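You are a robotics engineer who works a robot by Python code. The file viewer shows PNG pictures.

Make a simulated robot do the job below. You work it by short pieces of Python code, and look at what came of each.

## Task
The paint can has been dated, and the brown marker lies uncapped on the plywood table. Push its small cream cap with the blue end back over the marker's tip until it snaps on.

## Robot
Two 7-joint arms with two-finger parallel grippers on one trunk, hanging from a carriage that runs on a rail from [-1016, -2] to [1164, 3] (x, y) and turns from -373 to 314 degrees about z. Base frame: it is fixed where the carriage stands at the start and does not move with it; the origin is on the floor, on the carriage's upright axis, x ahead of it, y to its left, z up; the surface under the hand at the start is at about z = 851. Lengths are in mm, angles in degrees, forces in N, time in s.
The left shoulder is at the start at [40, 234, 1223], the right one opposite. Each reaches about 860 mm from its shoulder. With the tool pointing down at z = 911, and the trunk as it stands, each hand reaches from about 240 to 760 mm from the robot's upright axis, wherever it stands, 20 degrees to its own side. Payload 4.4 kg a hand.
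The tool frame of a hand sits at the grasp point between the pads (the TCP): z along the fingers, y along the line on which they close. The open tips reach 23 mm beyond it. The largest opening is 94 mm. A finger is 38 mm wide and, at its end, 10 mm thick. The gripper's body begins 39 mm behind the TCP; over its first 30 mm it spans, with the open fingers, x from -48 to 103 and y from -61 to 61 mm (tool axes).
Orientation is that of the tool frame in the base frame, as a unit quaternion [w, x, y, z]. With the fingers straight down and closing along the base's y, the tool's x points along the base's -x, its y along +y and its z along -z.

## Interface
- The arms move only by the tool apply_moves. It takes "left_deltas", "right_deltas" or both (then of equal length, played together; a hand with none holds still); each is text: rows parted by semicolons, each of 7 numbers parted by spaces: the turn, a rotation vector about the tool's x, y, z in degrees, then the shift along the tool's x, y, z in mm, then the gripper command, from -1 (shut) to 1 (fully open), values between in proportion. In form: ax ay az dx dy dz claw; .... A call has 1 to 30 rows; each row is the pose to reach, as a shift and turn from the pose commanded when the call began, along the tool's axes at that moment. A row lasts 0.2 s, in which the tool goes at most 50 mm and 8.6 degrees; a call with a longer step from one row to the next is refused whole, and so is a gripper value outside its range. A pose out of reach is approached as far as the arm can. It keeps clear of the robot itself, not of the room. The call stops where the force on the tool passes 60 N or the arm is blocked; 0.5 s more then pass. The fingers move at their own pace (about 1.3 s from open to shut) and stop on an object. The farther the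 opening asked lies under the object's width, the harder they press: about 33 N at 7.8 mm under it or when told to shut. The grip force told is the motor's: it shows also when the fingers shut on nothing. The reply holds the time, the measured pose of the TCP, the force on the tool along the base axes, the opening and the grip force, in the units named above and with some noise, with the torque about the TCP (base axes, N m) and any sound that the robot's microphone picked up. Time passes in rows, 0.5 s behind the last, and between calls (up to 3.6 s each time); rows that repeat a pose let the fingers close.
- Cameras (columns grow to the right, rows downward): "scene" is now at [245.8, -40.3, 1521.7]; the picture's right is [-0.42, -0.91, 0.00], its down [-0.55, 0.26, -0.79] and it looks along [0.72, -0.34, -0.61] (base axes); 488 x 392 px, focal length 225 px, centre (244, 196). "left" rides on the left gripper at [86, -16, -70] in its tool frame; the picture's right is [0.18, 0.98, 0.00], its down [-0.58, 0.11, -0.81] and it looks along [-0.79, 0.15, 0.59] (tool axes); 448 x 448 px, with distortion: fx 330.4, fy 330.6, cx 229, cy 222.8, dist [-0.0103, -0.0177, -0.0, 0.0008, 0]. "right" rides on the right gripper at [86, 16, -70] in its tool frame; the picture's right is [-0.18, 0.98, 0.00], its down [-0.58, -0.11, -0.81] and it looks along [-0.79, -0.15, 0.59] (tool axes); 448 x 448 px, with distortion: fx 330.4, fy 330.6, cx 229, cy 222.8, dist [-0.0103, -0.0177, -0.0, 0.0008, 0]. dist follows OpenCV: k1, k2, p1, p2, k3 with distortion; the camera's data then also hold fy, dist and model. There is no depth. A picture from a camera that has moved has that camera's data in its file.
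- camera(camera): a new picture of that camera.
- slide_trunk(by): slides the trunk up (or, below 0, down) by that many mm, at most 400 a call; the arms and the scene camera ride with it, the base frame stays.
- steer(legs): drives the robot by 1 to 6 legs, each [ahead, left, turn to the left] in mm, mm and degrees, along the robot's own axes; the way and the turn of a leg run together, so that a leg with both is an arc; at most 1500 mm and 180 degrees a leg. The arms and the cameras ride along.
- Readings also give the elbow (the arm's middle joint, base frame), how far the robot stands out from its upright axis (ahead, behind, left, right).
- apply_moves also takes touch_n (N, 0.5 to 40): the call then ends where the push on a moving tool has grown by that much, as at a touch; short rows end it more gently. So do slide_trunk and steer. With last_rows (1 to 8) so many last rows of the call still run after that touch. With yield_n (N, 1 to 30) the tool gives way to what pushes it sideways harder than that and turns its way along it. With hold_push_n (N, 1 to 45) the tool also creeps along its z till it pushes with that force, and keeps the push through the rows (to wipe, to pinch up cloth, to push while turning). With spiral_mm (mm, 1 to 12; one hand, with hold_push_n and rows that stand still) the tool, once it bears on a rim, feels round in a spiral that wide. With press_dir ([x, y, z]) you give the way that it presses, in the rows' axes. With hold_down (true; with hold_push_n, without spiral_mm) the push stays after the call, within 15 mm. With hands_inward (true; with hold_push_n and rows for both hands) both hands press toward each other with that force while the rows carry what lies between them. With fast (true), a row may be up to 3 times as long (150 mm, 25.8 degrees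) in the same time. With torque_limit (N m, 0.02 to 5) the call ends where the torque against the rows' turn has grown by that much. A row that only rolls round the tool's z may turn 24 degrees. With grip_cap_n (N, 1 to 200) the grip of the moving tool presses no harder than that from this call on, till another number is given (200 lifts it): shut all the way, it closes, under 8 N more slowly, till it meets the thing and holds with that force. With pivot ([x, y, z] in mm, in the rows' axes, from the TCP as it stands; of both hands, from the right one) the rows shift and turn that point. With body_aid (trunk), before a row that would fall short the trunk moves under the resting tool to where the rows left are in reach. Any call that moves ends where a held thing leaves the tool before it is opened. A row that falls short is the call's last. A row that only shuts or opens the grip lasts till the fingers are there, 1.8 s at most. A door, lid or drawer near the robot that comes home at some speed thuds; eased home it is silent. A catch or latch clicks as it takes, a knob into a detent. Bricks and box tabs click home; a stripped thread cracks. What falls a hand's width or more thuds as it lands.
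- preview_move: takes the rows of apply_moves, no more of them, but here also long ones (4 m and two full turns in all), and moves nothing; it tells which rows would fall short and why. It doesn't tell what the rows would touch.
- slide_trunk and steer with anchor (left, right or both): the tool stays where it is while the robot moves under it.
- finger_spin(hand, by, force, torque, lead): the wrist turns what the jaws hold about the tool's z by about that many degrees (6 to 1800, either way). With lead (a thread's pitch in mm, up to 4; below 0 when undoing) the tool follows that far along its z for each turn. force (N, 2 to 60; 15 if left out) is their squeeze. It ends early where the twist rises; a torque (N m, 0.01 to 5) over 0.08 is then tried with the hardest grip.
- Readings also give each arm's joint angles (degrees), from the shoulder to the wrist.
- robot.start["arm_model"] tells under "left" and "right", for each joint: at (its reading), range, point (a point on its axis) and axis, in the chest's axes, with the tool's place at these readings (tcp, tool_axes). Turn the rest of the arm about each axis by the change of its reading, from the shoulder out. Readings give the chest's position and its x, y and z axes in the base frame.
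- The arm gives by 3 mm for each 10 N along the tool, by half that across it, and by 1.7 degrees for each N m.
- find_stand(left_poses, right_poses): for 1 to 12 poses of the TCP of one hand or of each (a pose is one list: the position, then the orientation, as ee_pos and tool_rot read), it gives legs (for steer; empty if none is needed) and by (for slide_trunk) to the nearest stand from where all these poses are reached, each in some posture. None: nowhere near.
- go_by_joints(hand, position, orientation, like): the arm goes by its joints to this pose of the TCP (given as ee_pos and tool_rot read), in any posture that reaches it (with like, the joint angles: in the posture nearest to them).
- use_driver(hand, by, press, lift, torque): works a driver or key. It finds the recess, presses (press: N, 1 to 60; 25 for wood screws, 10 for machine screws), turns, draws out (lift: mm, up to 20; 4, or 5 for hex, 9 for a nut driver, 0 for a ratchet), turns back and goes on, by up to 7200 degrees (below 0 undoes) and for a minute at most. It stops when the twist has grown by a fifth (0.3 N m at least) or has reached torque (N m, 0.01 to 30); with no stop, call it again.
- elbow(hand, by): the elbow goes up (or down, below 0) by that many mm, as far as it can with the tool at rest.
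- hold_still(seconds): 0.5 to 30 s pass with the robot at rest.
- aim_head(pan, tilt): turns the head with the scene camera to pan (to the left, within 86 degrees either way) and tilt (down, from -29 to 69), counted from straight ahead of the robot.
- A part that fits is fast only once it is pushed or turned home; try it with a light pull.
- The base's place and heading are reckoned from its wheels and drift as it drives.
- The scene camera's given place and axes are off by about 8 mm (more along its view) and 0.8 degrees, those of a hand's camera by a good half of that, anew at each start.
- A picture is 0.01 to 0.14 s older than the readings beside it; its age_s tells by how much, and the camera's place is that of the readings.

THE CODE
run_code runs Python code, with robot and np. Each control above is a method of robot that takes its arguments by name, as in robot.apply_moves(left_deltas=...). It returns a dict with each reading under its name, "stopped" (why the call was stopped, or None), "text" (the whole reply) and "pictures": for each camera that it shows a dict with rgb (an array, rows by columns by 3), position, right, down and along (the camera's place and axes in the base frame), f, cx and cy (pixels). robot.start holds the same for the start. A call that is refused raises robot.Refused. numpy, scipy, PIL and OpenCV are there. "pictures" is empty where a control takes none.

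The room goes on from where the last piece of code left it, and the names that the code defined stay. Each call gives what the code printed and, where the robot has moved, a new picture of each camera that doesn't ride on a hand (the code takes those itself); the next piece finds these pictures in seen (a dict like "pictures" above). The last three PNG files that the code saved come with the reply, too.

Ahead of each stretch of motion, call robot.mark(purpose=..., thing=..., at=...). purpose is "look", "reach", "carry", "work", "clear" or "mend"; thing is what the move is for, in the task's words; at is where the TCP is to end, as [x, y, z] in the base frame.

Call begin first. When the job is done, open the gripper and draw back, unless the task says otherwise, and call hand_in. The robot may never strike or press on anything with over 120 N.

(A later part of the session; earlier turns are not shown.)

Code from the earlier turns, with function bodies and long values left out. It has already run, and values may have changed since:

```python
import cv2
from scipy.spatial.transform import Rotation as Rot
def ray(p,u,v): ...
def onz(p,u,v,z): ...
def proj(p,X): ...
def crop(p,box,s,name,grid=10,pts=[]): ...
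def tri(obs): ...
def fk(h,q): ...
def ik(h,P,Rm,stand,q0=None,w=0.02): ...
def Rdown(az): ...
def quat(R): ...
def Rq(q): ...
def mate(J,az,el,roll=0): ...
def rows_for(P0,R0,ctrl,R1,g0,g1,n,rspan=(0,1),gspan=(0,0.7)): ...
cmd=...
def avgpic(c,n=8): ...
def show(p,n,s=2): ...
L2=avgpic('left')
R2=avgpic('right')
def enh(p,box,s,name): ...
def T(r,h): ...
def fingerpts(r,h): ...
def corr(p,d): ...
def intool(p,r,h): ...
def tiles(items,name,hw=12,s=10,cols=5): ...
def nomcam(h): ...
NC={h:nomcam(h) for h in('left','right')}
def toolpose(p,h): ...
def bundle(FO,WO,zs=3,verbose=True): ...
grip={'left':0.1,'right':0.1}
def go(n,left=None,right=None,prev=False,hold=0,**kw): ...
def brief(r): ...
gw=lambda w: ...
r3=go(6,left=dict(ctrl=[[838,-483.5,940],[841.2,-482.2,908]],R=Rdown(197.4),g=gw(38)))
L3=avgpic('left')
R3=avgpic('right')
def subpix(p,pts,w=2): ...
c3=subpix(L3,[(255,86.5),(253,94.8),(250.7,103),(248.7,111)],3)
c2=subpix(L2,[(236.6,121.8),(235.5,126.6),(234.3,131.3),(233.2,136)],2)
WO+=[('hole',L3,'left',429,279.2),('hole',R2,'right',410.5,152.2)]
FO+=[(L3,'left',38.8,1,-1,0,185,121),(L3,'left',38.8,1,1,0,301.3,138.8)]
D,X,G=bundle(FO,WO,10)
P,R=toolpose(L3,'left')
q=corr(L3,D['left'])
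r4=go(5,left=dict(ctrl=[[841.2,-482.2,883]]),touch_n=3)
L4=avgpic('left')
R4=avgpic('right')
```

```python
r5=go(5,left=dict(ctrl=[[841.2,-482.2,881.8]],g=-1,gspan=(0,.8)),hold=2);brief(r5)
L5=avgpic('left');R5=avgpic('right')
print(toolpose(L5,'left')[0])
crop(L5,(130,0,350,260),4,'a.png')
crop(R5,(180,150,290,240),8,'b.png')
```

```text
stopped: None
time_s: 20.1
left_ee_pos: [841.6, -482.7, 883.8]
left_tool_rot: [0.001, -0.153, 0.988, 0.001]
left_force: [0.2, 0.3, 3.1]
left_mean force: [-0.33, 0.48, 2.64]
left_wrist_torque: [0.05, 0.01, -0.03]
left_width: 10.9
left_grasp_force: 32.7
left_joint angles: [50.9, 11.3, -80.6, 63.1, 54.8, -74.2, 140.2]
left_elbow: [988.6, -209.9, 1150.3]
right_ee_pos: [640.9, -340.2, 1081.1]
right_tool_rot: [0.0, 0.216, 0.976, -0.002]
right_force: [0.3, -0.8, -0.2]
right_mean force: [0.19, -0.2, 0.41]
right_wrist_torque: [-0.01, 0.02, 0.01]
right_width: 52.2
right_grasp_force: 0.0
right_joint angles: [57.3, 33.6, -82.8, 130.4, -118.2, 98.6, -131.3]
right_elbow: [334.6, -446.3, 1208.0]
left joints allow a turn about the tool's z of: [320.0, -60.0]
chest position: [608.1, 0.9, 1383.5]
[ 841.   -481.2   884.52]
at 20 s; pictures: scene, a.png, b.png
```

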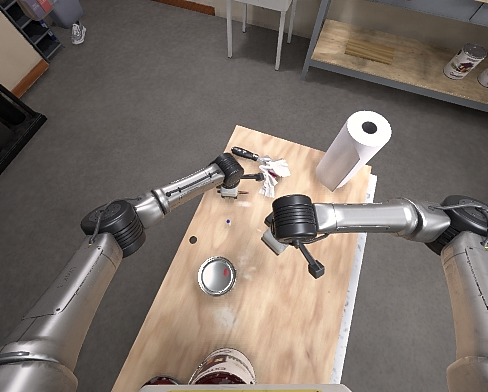

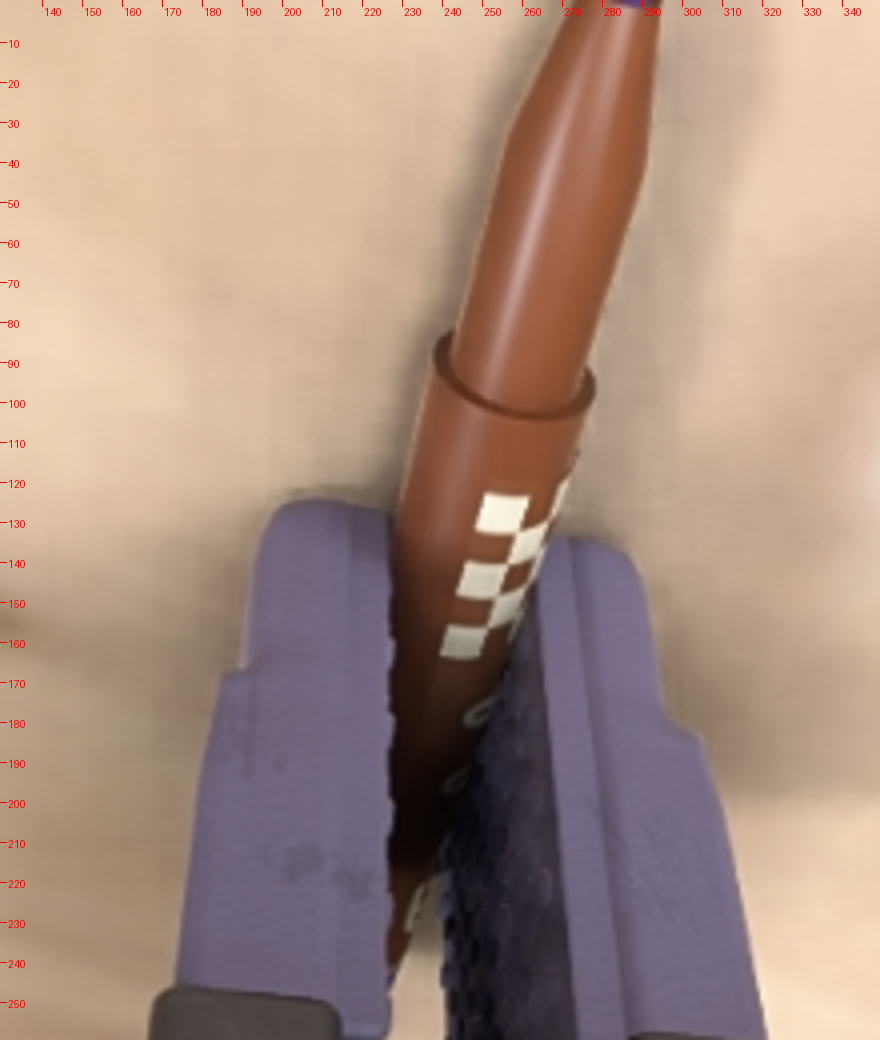

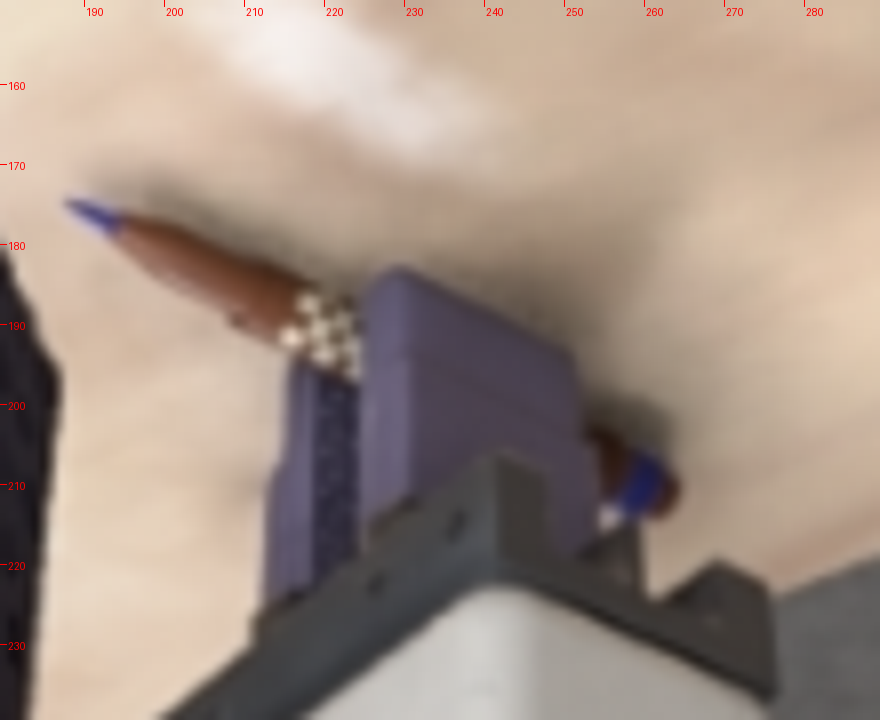

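```python
stand=(608,-69,1383.5)
RLm=Rdown(197.4)@Rot.from_euler('y',45,degrees=True).as_matrix();PLm=np.array([915,-500,975.])
u=RLm[:,0];RRm=np.c_[RLm[:,1],np.cross(-u,RLm[:,1]),-u];tipw=PLm+RLm@[70,0,17]
print(tipw)
print(*ik('left',PLm,RLm,stand,r5['left_joint angles']))
for d in (70,40,9):print(*ik('right',tipw+u*d,RRm,stand,r5['right_joint angles']))
print(*ik('right',[803,-368,904],Rdown(160),stand,r5['right_joint angles']))
mv=dict(left=dict(ctrl=[[843,-483,940],[900,-497,970],PLm],R=RLm,rspan=(.2,1)),right=dict(ctrl=[[650,-341,1068],[761,-353,955]],R=Rdown(160)))
print(go(12,prev=True,**mv)['text'])
```

```text
[ 856.3  -518.4  1012.48]
[ 45.23  25.54 -56.85  67.11  93.28 -64.97 105.9 ] 0.0007857922491181435 48.535329471024085 [1062.88 -146.67 1149.69]
[  59.5    24.55  -75.53   80.93  -87.55   50.39 -134.43] 0.00294820369799664 37.57024493759249 [ 394.59 -455.13 1210.94]
[  58.62   21.09  -76.79   76.92  -88.05   48.55 -135.63] 0.003221882987357432 36.36618802521127 [ 415.94 -450.21 1201.94]
[  57.62   17.29  -77.79   72.15  -88.19   46.84 -137.42] 0.0036407057846042255 34.57571504519606 [ 439.24 -443.2  1192.69]
[  63.91    5.55 -110.18   83.   -115.31   66.39 -141.45] 0.002777791347633613 28.550499930909268 [ 516.32 -434.36 1208.62]
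every row is in reach
at 20 s; pictures: scene
```

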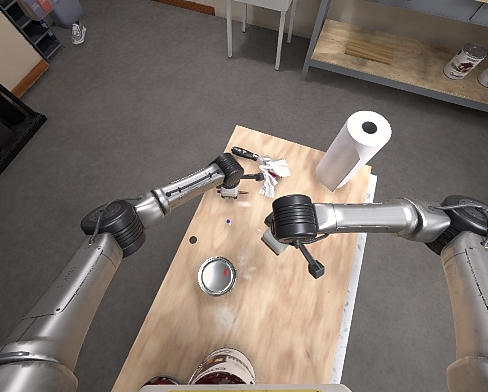

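```python
robot.mark(purpose='carry',thing='brown marker',at=[915,-500,975])
r6=go(13,**mv);brief(r6)
L6=avgpic('left');R6=avgpic('right');show(L6,'left');show(R6,'right')
print(toolpose(L6,'left')[0],toolpose(R6,'right')[0])
c=proj(corr(R6,D['right']),(X['ctop']+X['cbase'])/2).astype(int)
crop(R6,(c[0]-45,c[1]-55,c[0]+45,c[1]+55),9,'a.png',pts=[proj(corr(R6,D['right']),X[n]) for n in X])
```

```text
stopped: None
time_s: 23.7
left_ee_pos: [915.2, -500.6, 973.7]
left_tool_rot: [-0.38, -0.14, 0.912, -0.06]
left_force: [-0.4, 0.9, 0.4]
left_wrist_torque: [-0.04, -0.02, -0.02]
left_width: 10.9
left_grasp_force: 32.5
left_joint angles: [44.7, 24.9, -55.3, 66.6, 92.3, -65.7, 105.5]
left_elbow: [1058.9, -144.5, 1149.0]
right_ee_pos: [761.5, -352.9, 955.9]
right_tool_rot: [0.0, 0.173, 0.985, -0.001]
right_force: [-1.0, 1.0, -0.6]
right_wrist_torque: [0.0, -0.02, -0.01]
right_width: 52.2
right_grasp_force: 0.1
right_joint angles: [52.2, 15.3, -89.8, 99.1, -127.8, 86.5, -144.1]
right_elbow: [443.5, -416.5, 1157.3]
left joints allow a turn about the tool's z of: [270.0, -60.0]
right joints allow a turn about the tool's z of: [350.0, -40.0]
chest position: [608.0, 0.9, 1383.5]
[ 916.02 -499.57  975.39] [ 761.39 -351.95  956.49]
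at 24 s; pictures: scene, left.png, right.png, a.png
```

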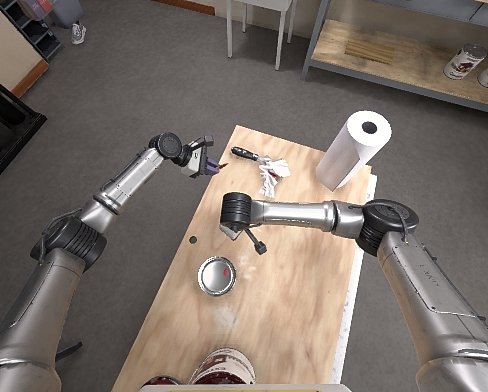

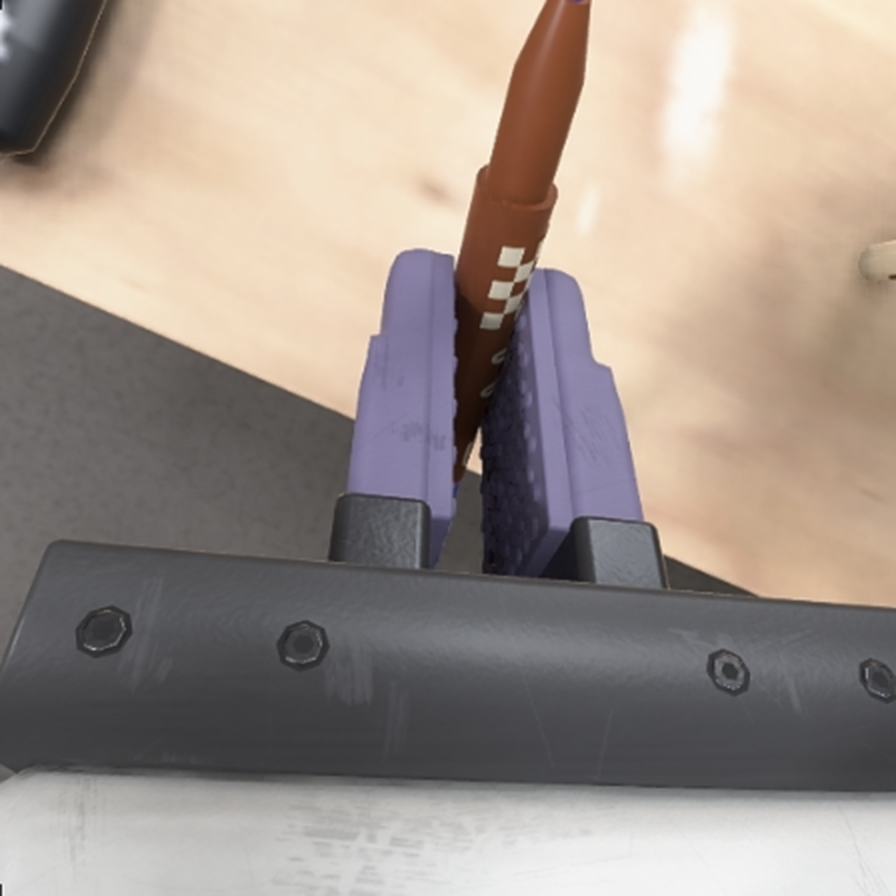

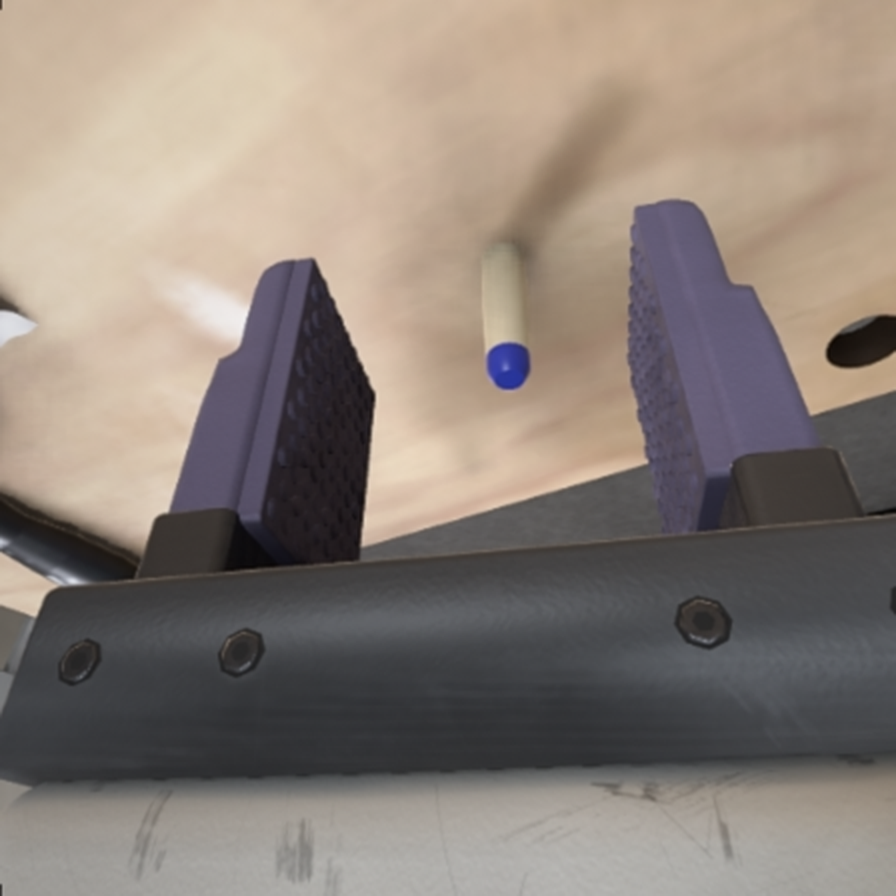

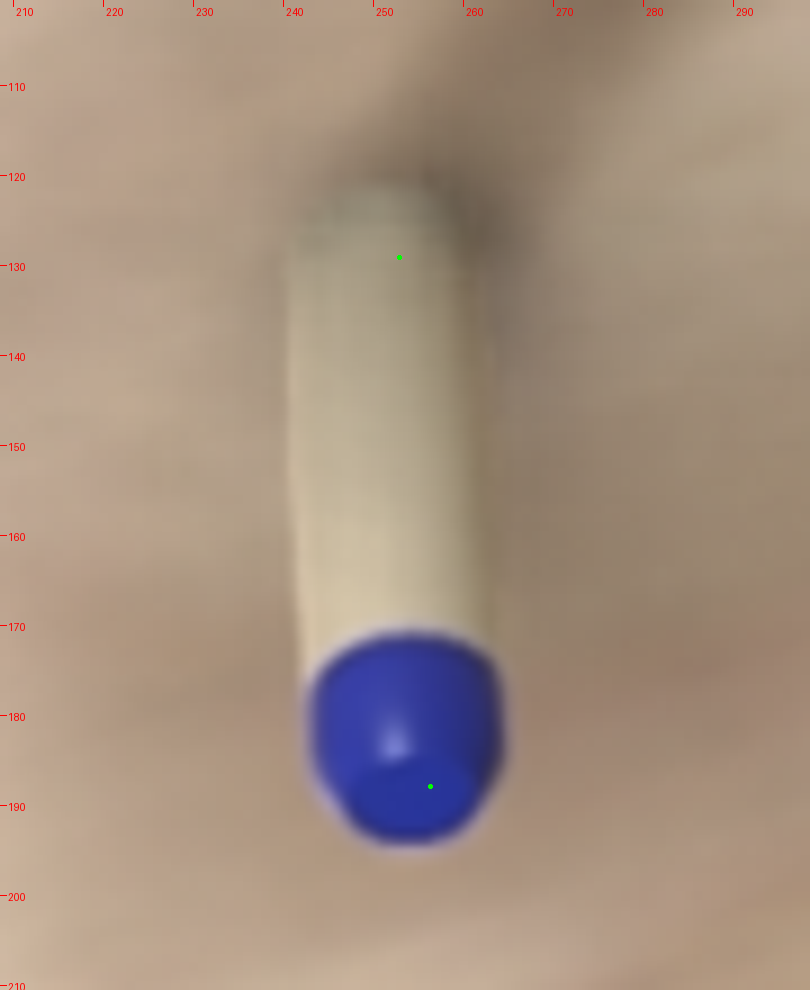

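```python
crop(L6,(408,105,448,155),18,'a.png',pts=[proj(corr(L6,D['left']),X['cbase']+[0,0,z]) for z in(2,12,22)])
WO+=[('ctop',R6,'right',254.3,189.3),('cbase',R6,'right',250.3,128),('sh',L4,'left',258.3,93),('tail',L4,'left',213.8,248.8)]
D,X,G=bundle(FO,WO,10)
P,R=toolpose(R6,'right')
for n in ('ctop','cbase'):print(n,R.T@(X[n]-P))
q=corr(R6,D['right'])
for z in(860,861.5):print(z,onz(q,250.3,128,z),onz(q,254.3,189.3,z+48.7),R.T@(onz(q,250.3,128,z)-P),R.T@(onz(q,254.3,189.3,z+48.7)-P))
```

```text
L [-1.81 -2.79 -2.34 -0.24 -0.05 -0.2 ] R [-4.56  1.2   1.97  0.04 -0.24 -0.05] geo [ 18.4   22.7    0.84  18.42 -27.97 860.42   0.24   0.26] cost 30.475232503284364 108
sd [0.27 0.64 0.79 0.15 0.13 0.1  0.21 0.6  0.76 0.1  0.11 0.1  0.22 0.67
 0.2  0.32 0.72 0.92 0.29 0.29]
c0 [ 820.06 -484.58  864.77] [2.22 1.5  4.08]
c3 [ 830.5  -481.11  864.18] [3.35 2.11 5.35]
cbase [ 803.77 -367.79  860.3 ] [0.48 0.33 0.9 ]
ctop [ 803.85 -367.81  909.29] [0.47 0.32 0.86]
hole [ 899.45 -274.04  860.87] [0.96 0.95 1.16]
sh [ 807.09 -492.19  866.51] [0.47 0.31 0.95]
tail [ 890.98 -465.49  866.64] [0.84 0.44 0.94]
tip [ 773.98 -502.33  866.55] [0.54 0.39 0.96]
[ 0.2 -0.  -0.   0.2 -0.   0.1  0.3  1.6 -0.6 -1.7 -0.5  0.  -0.   0.6
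  0.8  0.  -0.6  0.5  0.4 -0.6 -0.1  0.2 -0.4 -0.6  0.6 -0.2  0.2 -0.2
  0.3 -0.5  0.4  0.2 -0.9  0.3 -0.   0.3  0.3 -0.3 -0.5  0.1 -0.1 -0.1
  0.2 -0.3 -0.6  1.7  0.6 -0.2 -0.3  1.   0.5 -0.8  0.6  0.2 -0.3  1.1
  0.   0.2 -1.7 -0.8  3.3 -1.   2.  -0.2  0.6  0.3 -0.9 -0.5  0.3  0.2
 -0.5 -0.3  0.  -0.   0.   0.  -0.2 -0.9  1.1  1.3 -2.6 -0.  -1.9 -0.8]
ctop [-45.19  -0.25  47.31]
cbase [-44.99  -0.08  96.31]
860 [ 802.93 -368.01  860.  ] [ 804.65 -368.27  908.7 ] [-44.27  -0.58  96.61] [-46.1   -0.41  47.91]
861.5 [ 801.87 -367.51  861.5 ] [ 803.13 -367.56  910.2 ] [-43.11  -0.47  95.1 ] [-44.44  -0.27  46.4 ]
at 24 s; pictures: a.png
```

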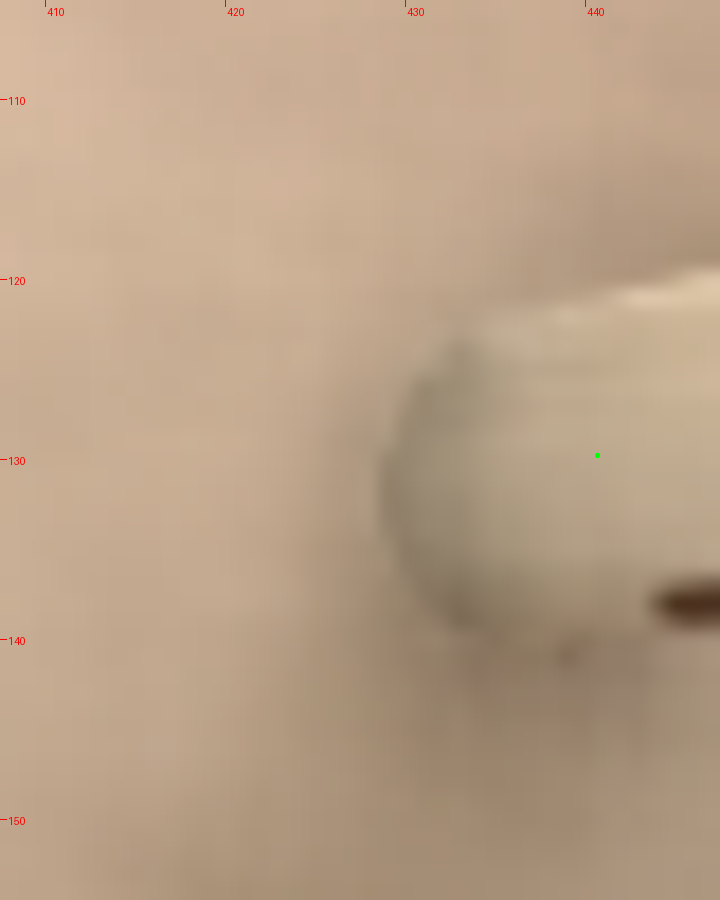

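```python
Pg=cmd['right'][0]+cmd['right'][1]@[-44.3,-0.3,50.5];print(Pg)
robot.mark(purpose='reach',thing='cream cap with the blue end',at=[float(v) for v in Pg])
r7=go(7,right=dict(ctrl=[Pg+[-3,1,38],Pg],g=gw(32)));brief(r7)
R7=avgpic('right');P,R=toolpose(R7,'right');print(P)
qt=corr(NC['right'],D['right'])
crop(R7,(150,80,330,260),5,'a.png',pts=[proj(qt,[0,0,z]) for z in(-4.5,44.5)])
```

```text
[ 802.53 -368.43  904.5 ]
stopped: None
time_s: 25.7
left_ee_pos: [915.3, -500.6, 973.7]
left_tool_rot: [-0.38, -0.14, 0.912, -0.06]
left_force: [-0.5, -0.1, -0.1]
left_wrist_torque: [-0.02, 0.01, 0.01]
left_width: 10.9
left_grasp_force: 32.6
left_joint angles: [44.7, 24.9, -55.3, 66.6, 92.3, -65.6, 105.5]
left_elbow: [1058.9, -144.5, 1149.0]
right_ee_pos: [805.5, -368.5, 905.8]
right_tool_rot: [-0.001, 0.172, 0.985, -0.001]
right_force: [-0.1, -0.3, -0.3]
right_wrist_torque: [0.02, 0.01, -0.03]
right_width: 31.8
right_grasp_force: 0.0
right_joint angles: [50.9, 7.8, -91.3, 82.5, -128.1, 79.6, -150.3]
right_elbow: [488.1, -398.3, 1146.6]
right joints allow a turn about the tool's z of: [350.0, -30.0]
chest position: [608.0, 0.9, 1383.5]
[ 803.6  -367.43  905.3 ]
at 26 s; pictures: scene, a.png
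```

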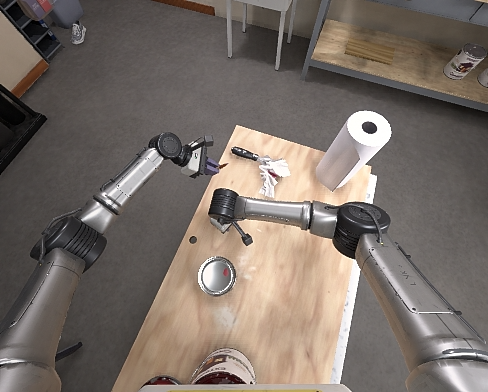

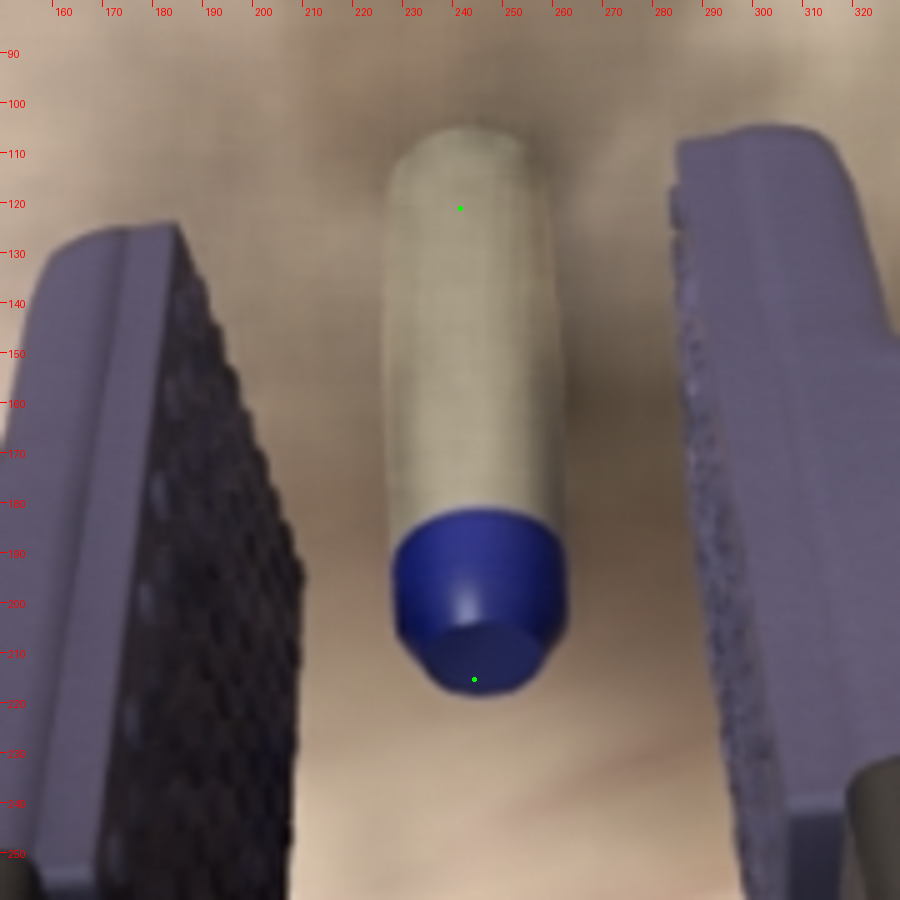

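```python
r8=go(6,right=dict(ctrl=[cmd['right'][0]+cmd['right'][1]@[0.8,0.3,0]],g=-1,gspan=(0,1)),hold=1);brief(r8)
R8=avgpic('right');P,R=toolpose(R8,'right');print(P)
crop(R8,(150,80,330,260),5,'a.png',pts=[proj(qt,[0,0,z]) for z in(-4.5,44.5)])
L8=avgpic('left');show(L8,'left')
```

```text
stopped: None
time_s: 28.5
left_ee_pos: [915.4, -500.6, 973.7]
left_tool_rot: [-0.38, -0.14, 0.912, -0.06]
left_force: [0.5, -0.1, 0.1]
left_wrist_torque: [0.04, 0.02, 0.01]
left_width: 10.9
left_grasp_force: 32.8
left_joint angles: [44.7, 24.9, -55.3, 66.6, 92.3, -65.6, 105.5]
left_elbow: [1058.9, -144.5, 1149.0]
right_ee_pos: [803.4, -367.0, 905.8]
right_tool_rot: [-0.001, 0.172, 0.985, 0.0]
right_force: [0.2, -0.8, 0.5]
right_wrist_torque: [-0.01, -0.03, -0.01]
right_width: 13.0
right_grasp_force: 32.2
right_joint angles: [50.9, 8.0, -91.5, 82.9, -128.2, 79.5, -150.1]
right_elbow: [489.6, -401.3, 1145.9]
right joints allow a turn about the tool's z of: [350.0, -30.0]
chest position: [608.0, 1.0, 1383.5]
[ 802.23 -367.6   904.46]
at 29 s; pictures: scene, a.png, left.png
```

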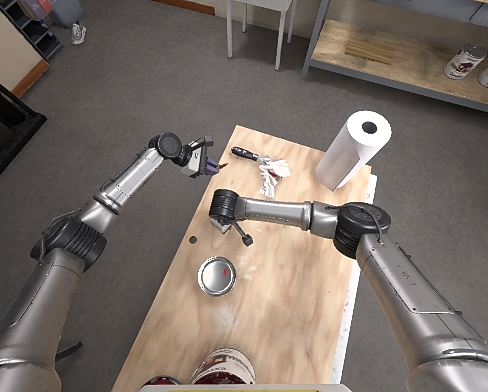

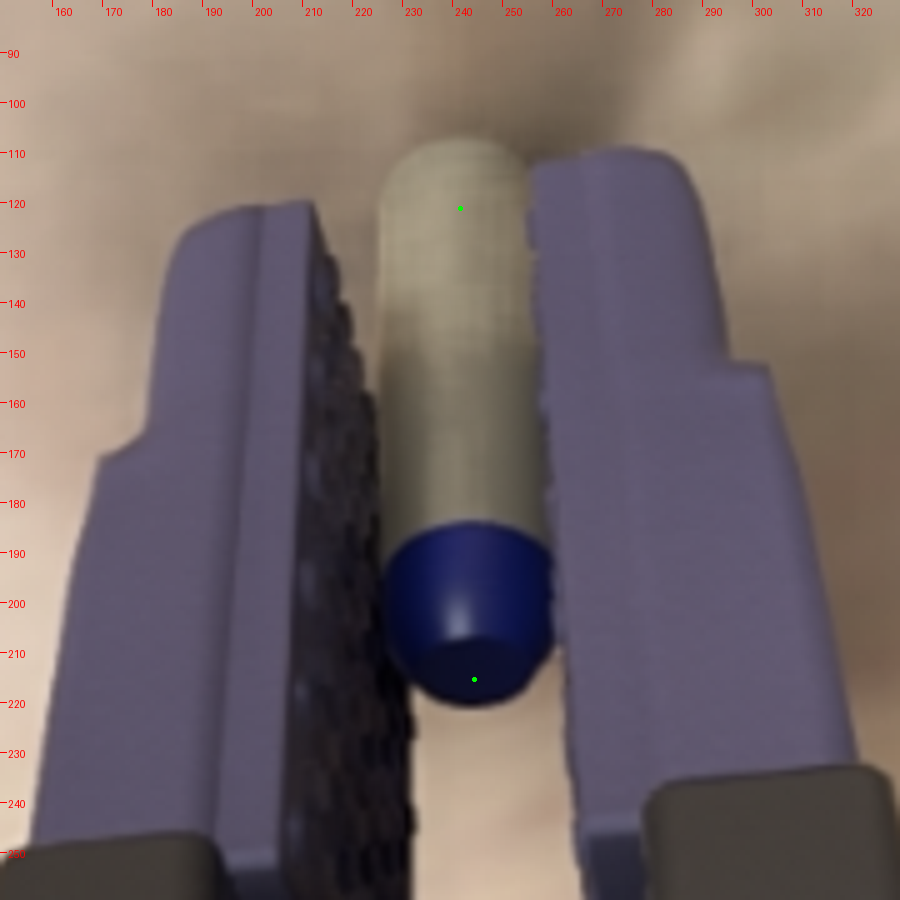

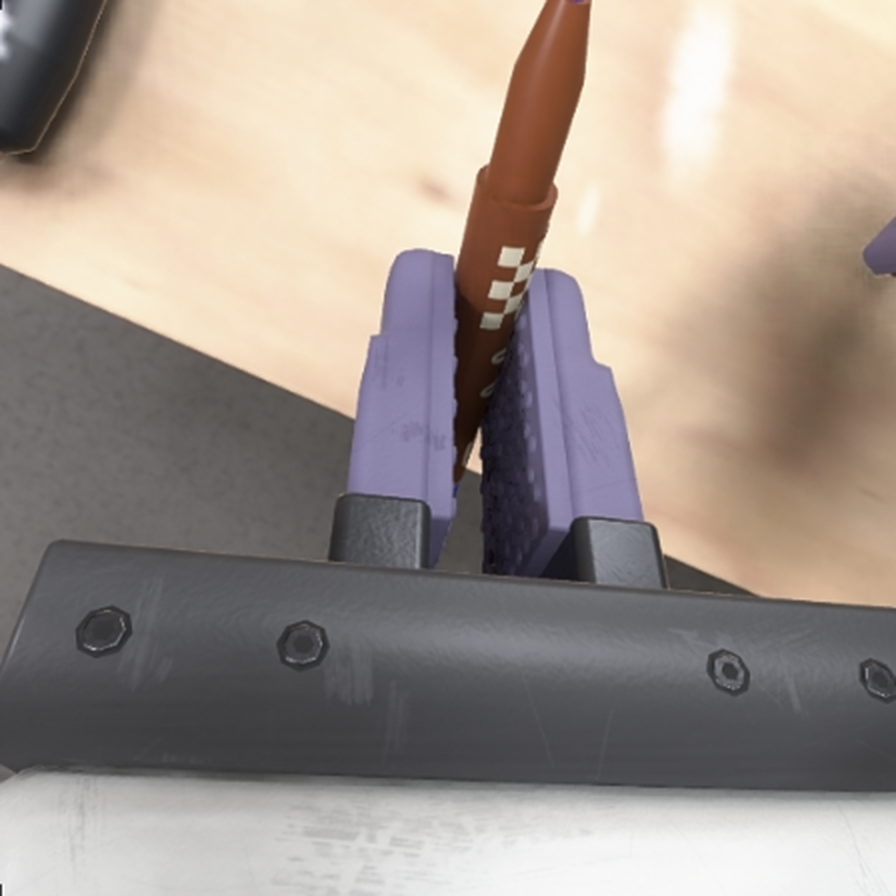

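```python
from scipy.spatial import cKDTree
def box(x,y,z,s=5):
    g=np.meshgrid(*[np.linspace(a,b,max(2,int((b-a)/s)+1)) for a,b in(x,y,z)]);return np.stack([v.ravel() for v in g],1)
def hand(h):
    s=-1 if h=='left' else 1
    return np.vstack([box((-19,19),(-25,25),(-39,23)),box((-48,48),(-65,65),(-130,-39),8),box((60,112),(16*s-25,16*s+25),(-105,-48)),box((-65,65),(-65,65),(-230,-130),12)])
Lc=np.vstack([hand('left')])@RLm.T+PLm;Mk=box((-53,70),(-1,1),(16,18))@RLm.T+PLm
tL=cKDTree(Lc);tM=cKDTree(Mk);Rc=np.vstack([hand('right'),box((-6,6),(-6,6),(23,44.5))])
Ppre=tipw+u*56.5
mv=dict(right=dict(ctrl=[[798,-368,1010],tipw+u*110+[0,25,0],Ppre],R=RRm,rspan=(.12,.95)))
rows=rows_for(*cmd['right'],mv['right']['ctrl'],RRm,-1,-1,17,(.12,.95))
for t in rows.split(';'):
    v=np.array(t.split(),float);P=cmd['right'][0]+cmd['right'][1]@v[3:6];R=cmd['right'][1]@Rot.from_rotvec(v[:3],degrees=True).as_matrix()
    W=Rc@R.T+P;print(P,round(np.linalg.norm(v[:3]),1),tL.query(W)[0].min().round(),tM.query(W)[0].min().round())
W=hand('right')@RRm.T+tipw+u*9;print('seated',tL.query(W)[0].min())
print(go(17,prev=True,**mv)['text'])
```

```text
[ 801.76 -367.93  907.65] 0.0 42.0 72.0
[ 801.38 -368.53  916.5 ] 0.0 43.0 75.0
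[ 800.71 -370.78  930.02] 0.9 49.0 76.0
[ 799.72 -375.89  947.08] 3.6 56.0 72.0
[ 798.46 -384.78  966.39] 7.7 56.0 68.0
[ 797.1  -397.76  986.6 ] 13.1 56.0 64.0
[ 795.88 -414.45 1006.32] 19.3 51.0 67.0
[ 795.13 -433.81 1024.26] 26.2 56.0 72.0
[ 795.17 -454.32 1039.33] 33.4 45.0 66.0
[ 796.24 -474.3  1050.73] 40.6 38.0 55.0
[ 798.48 -492.16 1058.1 ] 47.5 42.0 46.0
[ 801.79 -506.73 1061.53] 53.9 40.0 34.0
[ 805.89 -517.43 1061.63] 59.5 39.0 26.0
[ 810.27 -524.37 1059.43] 63.9 39.0 21.0
[ 814.25 -528.2  1056.26] 66.9 39.0 17.0
[ 817.11 -529.89 1053.53] 68.1 40.0 13.0
[ 818.17 -530.34 1052.43] 68.2 40.0 12.0
seated 5.999999999999788
every row is in reach
at 29 s; pictures: scene
```

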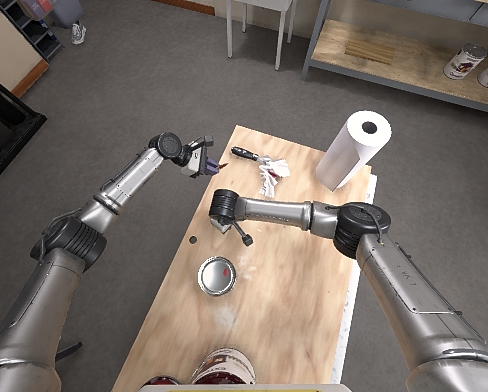

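```python
robot.mark(purpose='carry',thing='cream cap with the blue end',at=[float(v) for v in Ppre])
r9=go(17,**mv);brief(r9)
R9=avgpic('right');L9=avgpic('left');S9=avgpic('scene');show(R9,'right');show(L9,'left')
crop(S9,(185,125,275,200),11,'a.png')
def rel(r):
    PL,RL=T(r,'left');PR,RR=T(r,'right');return RR.T@(PL+RL@[70,0,17]-PR),RR.T@RL[:,0]*57.3
def relp(Lp,Rp):
    PL,RL=toolpose(Lp,'left');PR,RR=toolpose(Rp,'right');return RR.T@(PL+RL@[70,0,17]-PR),RR.T@RL[:,0]*57.3
print(rel(r9),relp(L9,R9))
```

```text
stopped: None
time_s: 32.4
left_ee_pos: [915.5, -500.6, 973.7]
left_tool_rot: [-0.38, -0.14, 0.912, -0.06]
left_force: [0.0, -0.8, -0.3]
left_wrist_torque: [-0.04, -0.03, 0.02]
left_width: 10.9
left_grasp_force: 32.7
left_joint angles: [44.6, 24.9, -55.3, 66.5, 92.3, -65.6, 105.4]
left_elbow: [1058.9, -144.5, 1149.0]
right_ee_pos: [819.8, -531.2, 1053.5]
right_tool_rot: [0.228, 0.548, 0.743, 0.309]
right_force: [0.8, 0.4, -0.6]
right_wrist_torque: [0.02, 0.0, 0.04]
right_width: 13.0
right_grasp_force: 32.5
right_joint angles: [48.1, 18.1, -56.5, 78.5, -101.2, 62.4, -136.5]
right_elbow: [419.2, -415.7, 1155.0]
right joints allow a turn about the tool's z of: [330.0, -30.0]
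chest position: [608.1, 0.9, 1384.0]
(array([ 0.72, -2.23, 57.38]), array([ -0.13,   0.44, -57.3 ])) (array([ 1.31, -0.23, 56.7 ]), array([ -0.17,   0.31, -57.3 ]))
at 32 s; pictures: scene, right.png, left.png, a.png
```

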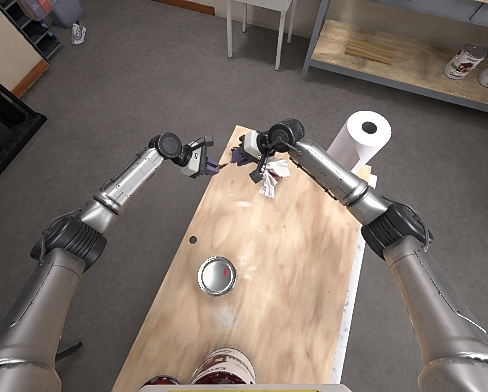

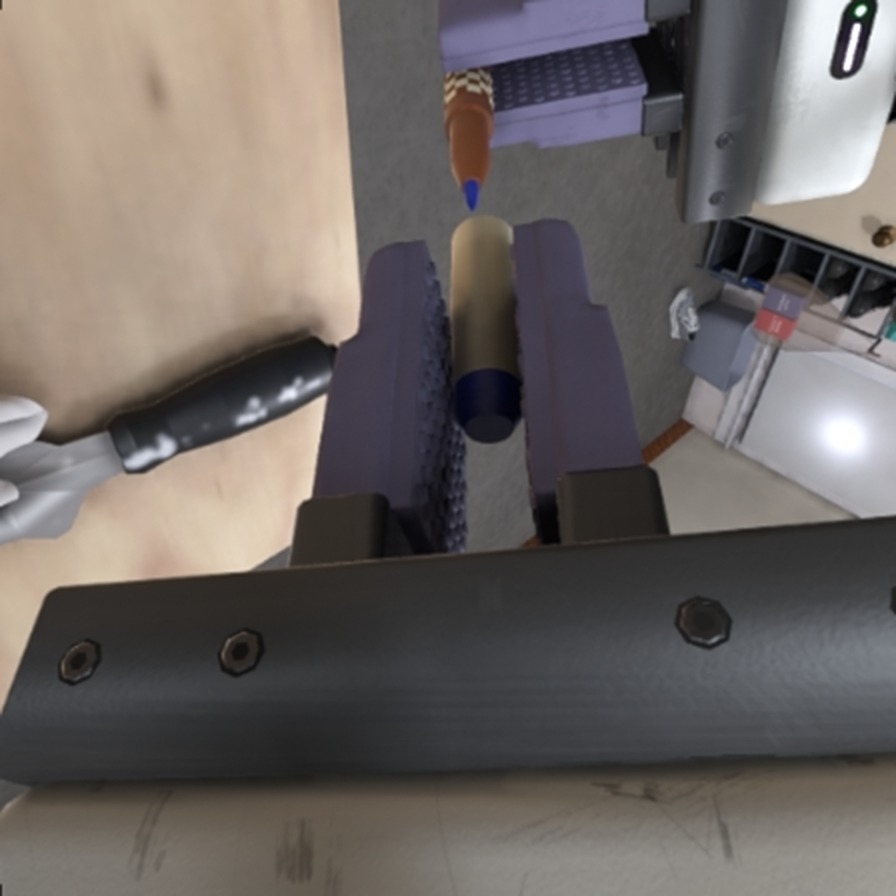

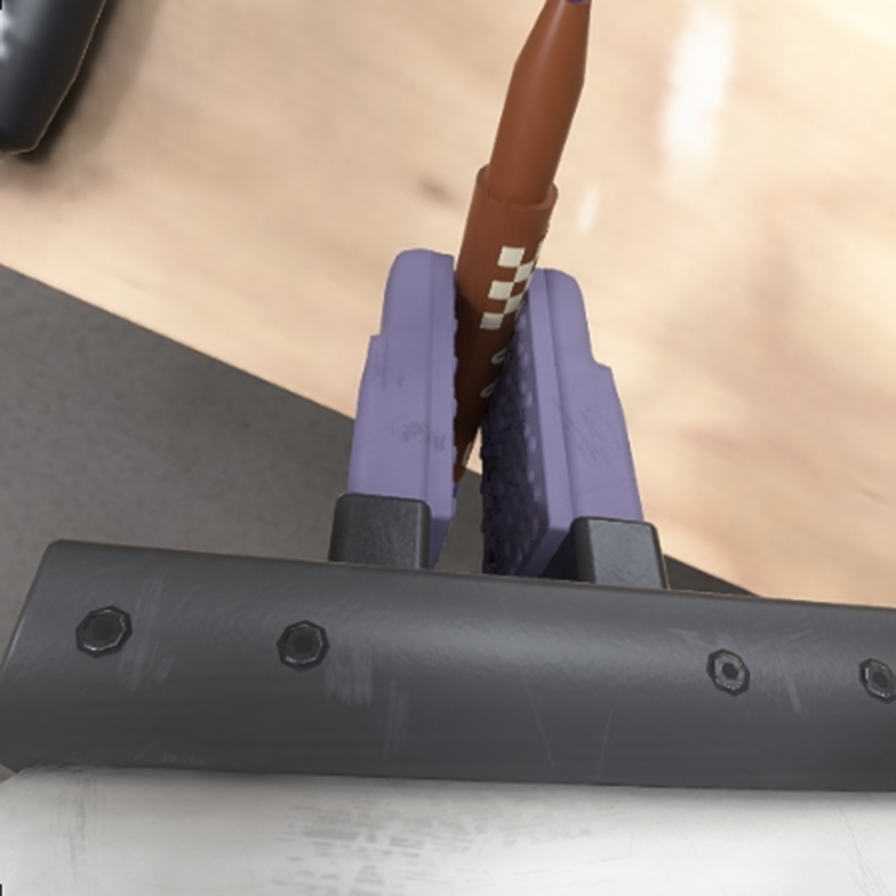

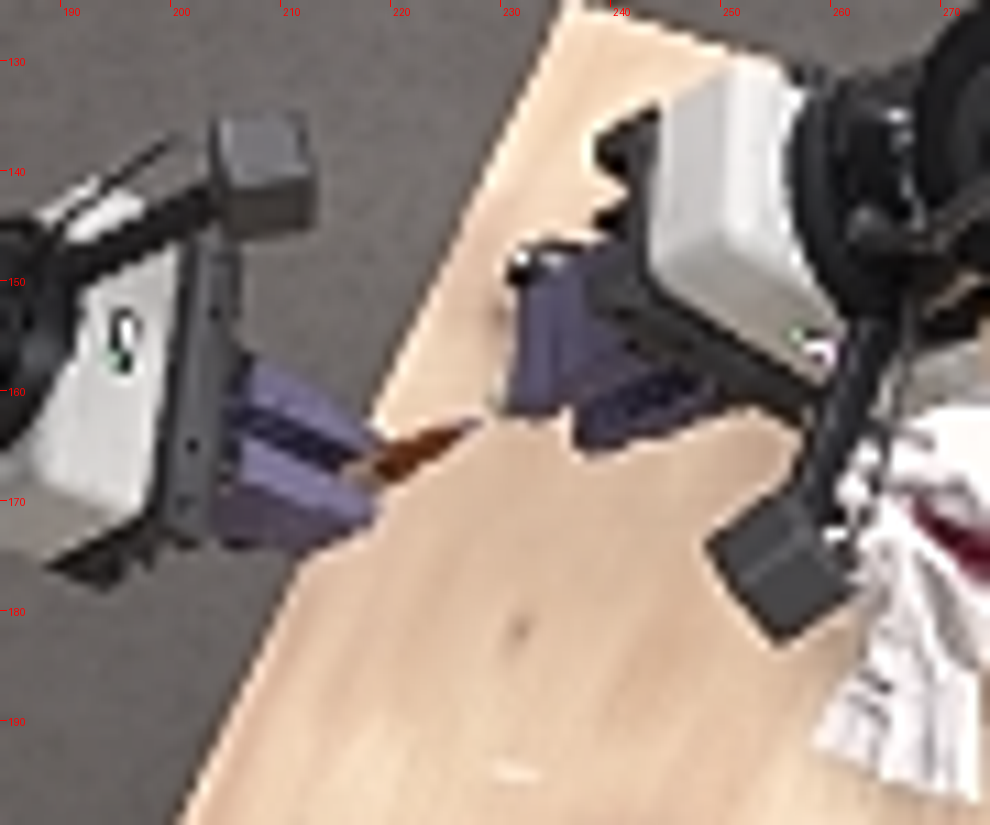

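```python
def circ(q,c,r,ax=2,n=16):
    o=[]
    for a in np.linspace(0,2*np.pi,n,endpoint=False):
        d=np.roll([r*np.cos(a),r*np.sin(a),0],ax-2);o.append(proj(q,np.array(c)+d))
    return o
Rb=dict(R9);Rb['rgb']=(255*(R9['rgb']/255.)**.7).astype(np.uint8)
crop(Rb,(200,15,290,135),9,'a.png',pts=circ(qt,[0.5,0,44.5],7)+[proj(qt,[0.5,0,57])]+circ(qt,[0.5,0,91.5],6.1))
crop(Rb,(200,100,290,230),8,'b.png',pts=circ(qt,[0.5,0,44.5],7)+circ(qt,[0.5,0,-4.5],4)+circ(qt,[0.5,0,3],6.2))
def onx(q,u,v,x):
    o,d=ray(q,u,v);return o+d*(x-o[0])/d[0]
print(onx(qt,236,105,1),onx(qt,234.5,59,1))
```

```text
[ 1.   -2.05 54.87] [ 1.   -2.46 93.93]
at 32 s; pictures: a.png, b.png
```

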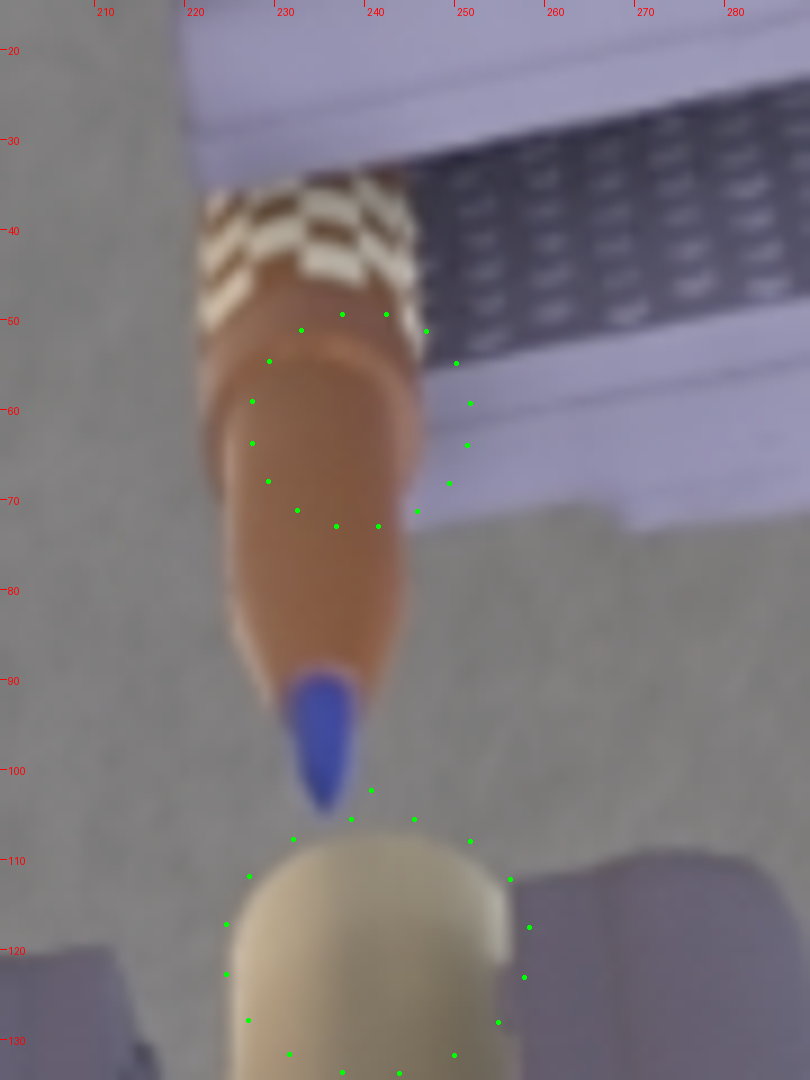

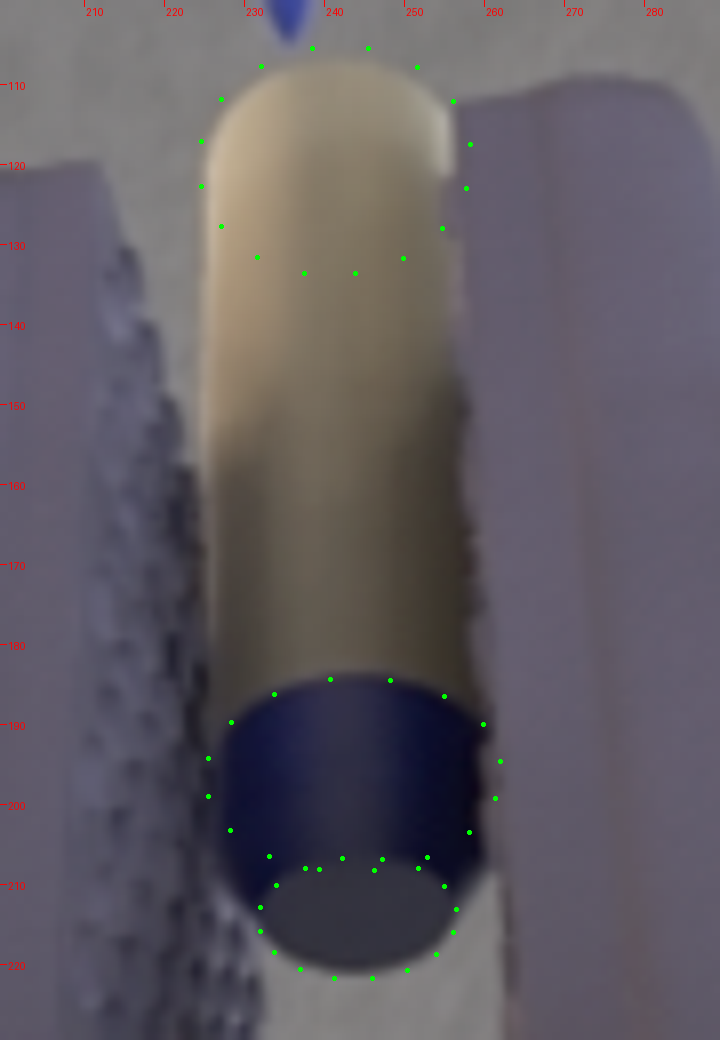

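```python
def tl(h,d): return cmd[h][0]+cmd[h][1]@np.array(d,float)
robot.mark(purpose='work',thing='cream cap over the marker tip',at=[float(v) for v in tl('right',[0,-2.1,46])])
r10=go(7,right=dict(ctrl=[tl('right',[0,-2.1,4]),tl('right',[0,-2.1,12]),tl('right',[0,-2.1,24])]),touch_n=3);brief(r10)
R10=avgpic('right');L10=avgpic('left')
def gam(p,g=.7):
    q=dict(p);q['rgb']=(255*(p['rgb']/255.)**g).astype(np.uint8);return q
crop(gam(R10),(200,35,290,155),8,'a.png',pts=circ(qt,[0.5,-.2,44.3],6.4)+circ(qt,[0.5,-.2,66.5],6.1))
ql=corr(NC['left'],D['left'])
crop(gam(L10),(215,0,335,120),8,'b.png')
print(rel(r10),relp(L10,R10))
```

```text
stopped: None
time_s: 34.5
left_ee_pos: [915.4, -500.6, 973.7]
left_tool_rot: [-0.38, -0.14, 0.912, -0.06]
left_force: [0.7, 0.4, -0.1]
left_wrist_torque: [0.01, -0.02, 0.02]
left_width: 10.9
left_grasp_force: 32.5
left_joint angles: [44.6, 24.9, -55.3, 66.5, 92.3, -65.6, 105.4]
left_elbow: [1058.9, -144.5, 1149.0]
right_ee_pos: [833.1, -523.6, 1034.9]
right_tool_rot: [0.228, 0.547, 0.744, 0.309]
right_force: [0.2, -0.4, -0.3]
right_wrist_torque: [-0.01, -0.01, -0.02]
right_width: 13.0
right_grasp_force: 31.9
right_joint angles: [47.5, 15.8, -57.5, 75.4, -102.0, 60.7, -137.9]
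right_elbow: [433.6, -411.7, 1147.1]
right joints allow a turn about the tool's z of: [330.0, -30.0]
chest position: [608.0, 1.0, 1384.0]
(array([-2.62,  0.35, 33.6 ]), array([ -0.07,   0.43, -57.3 ])) (array([ 0.49,  1.91, 32.83]), array([ -0.03,   0.39, -57.3 ]))
at 35 s; pictures: scene, a.png, b.png
```

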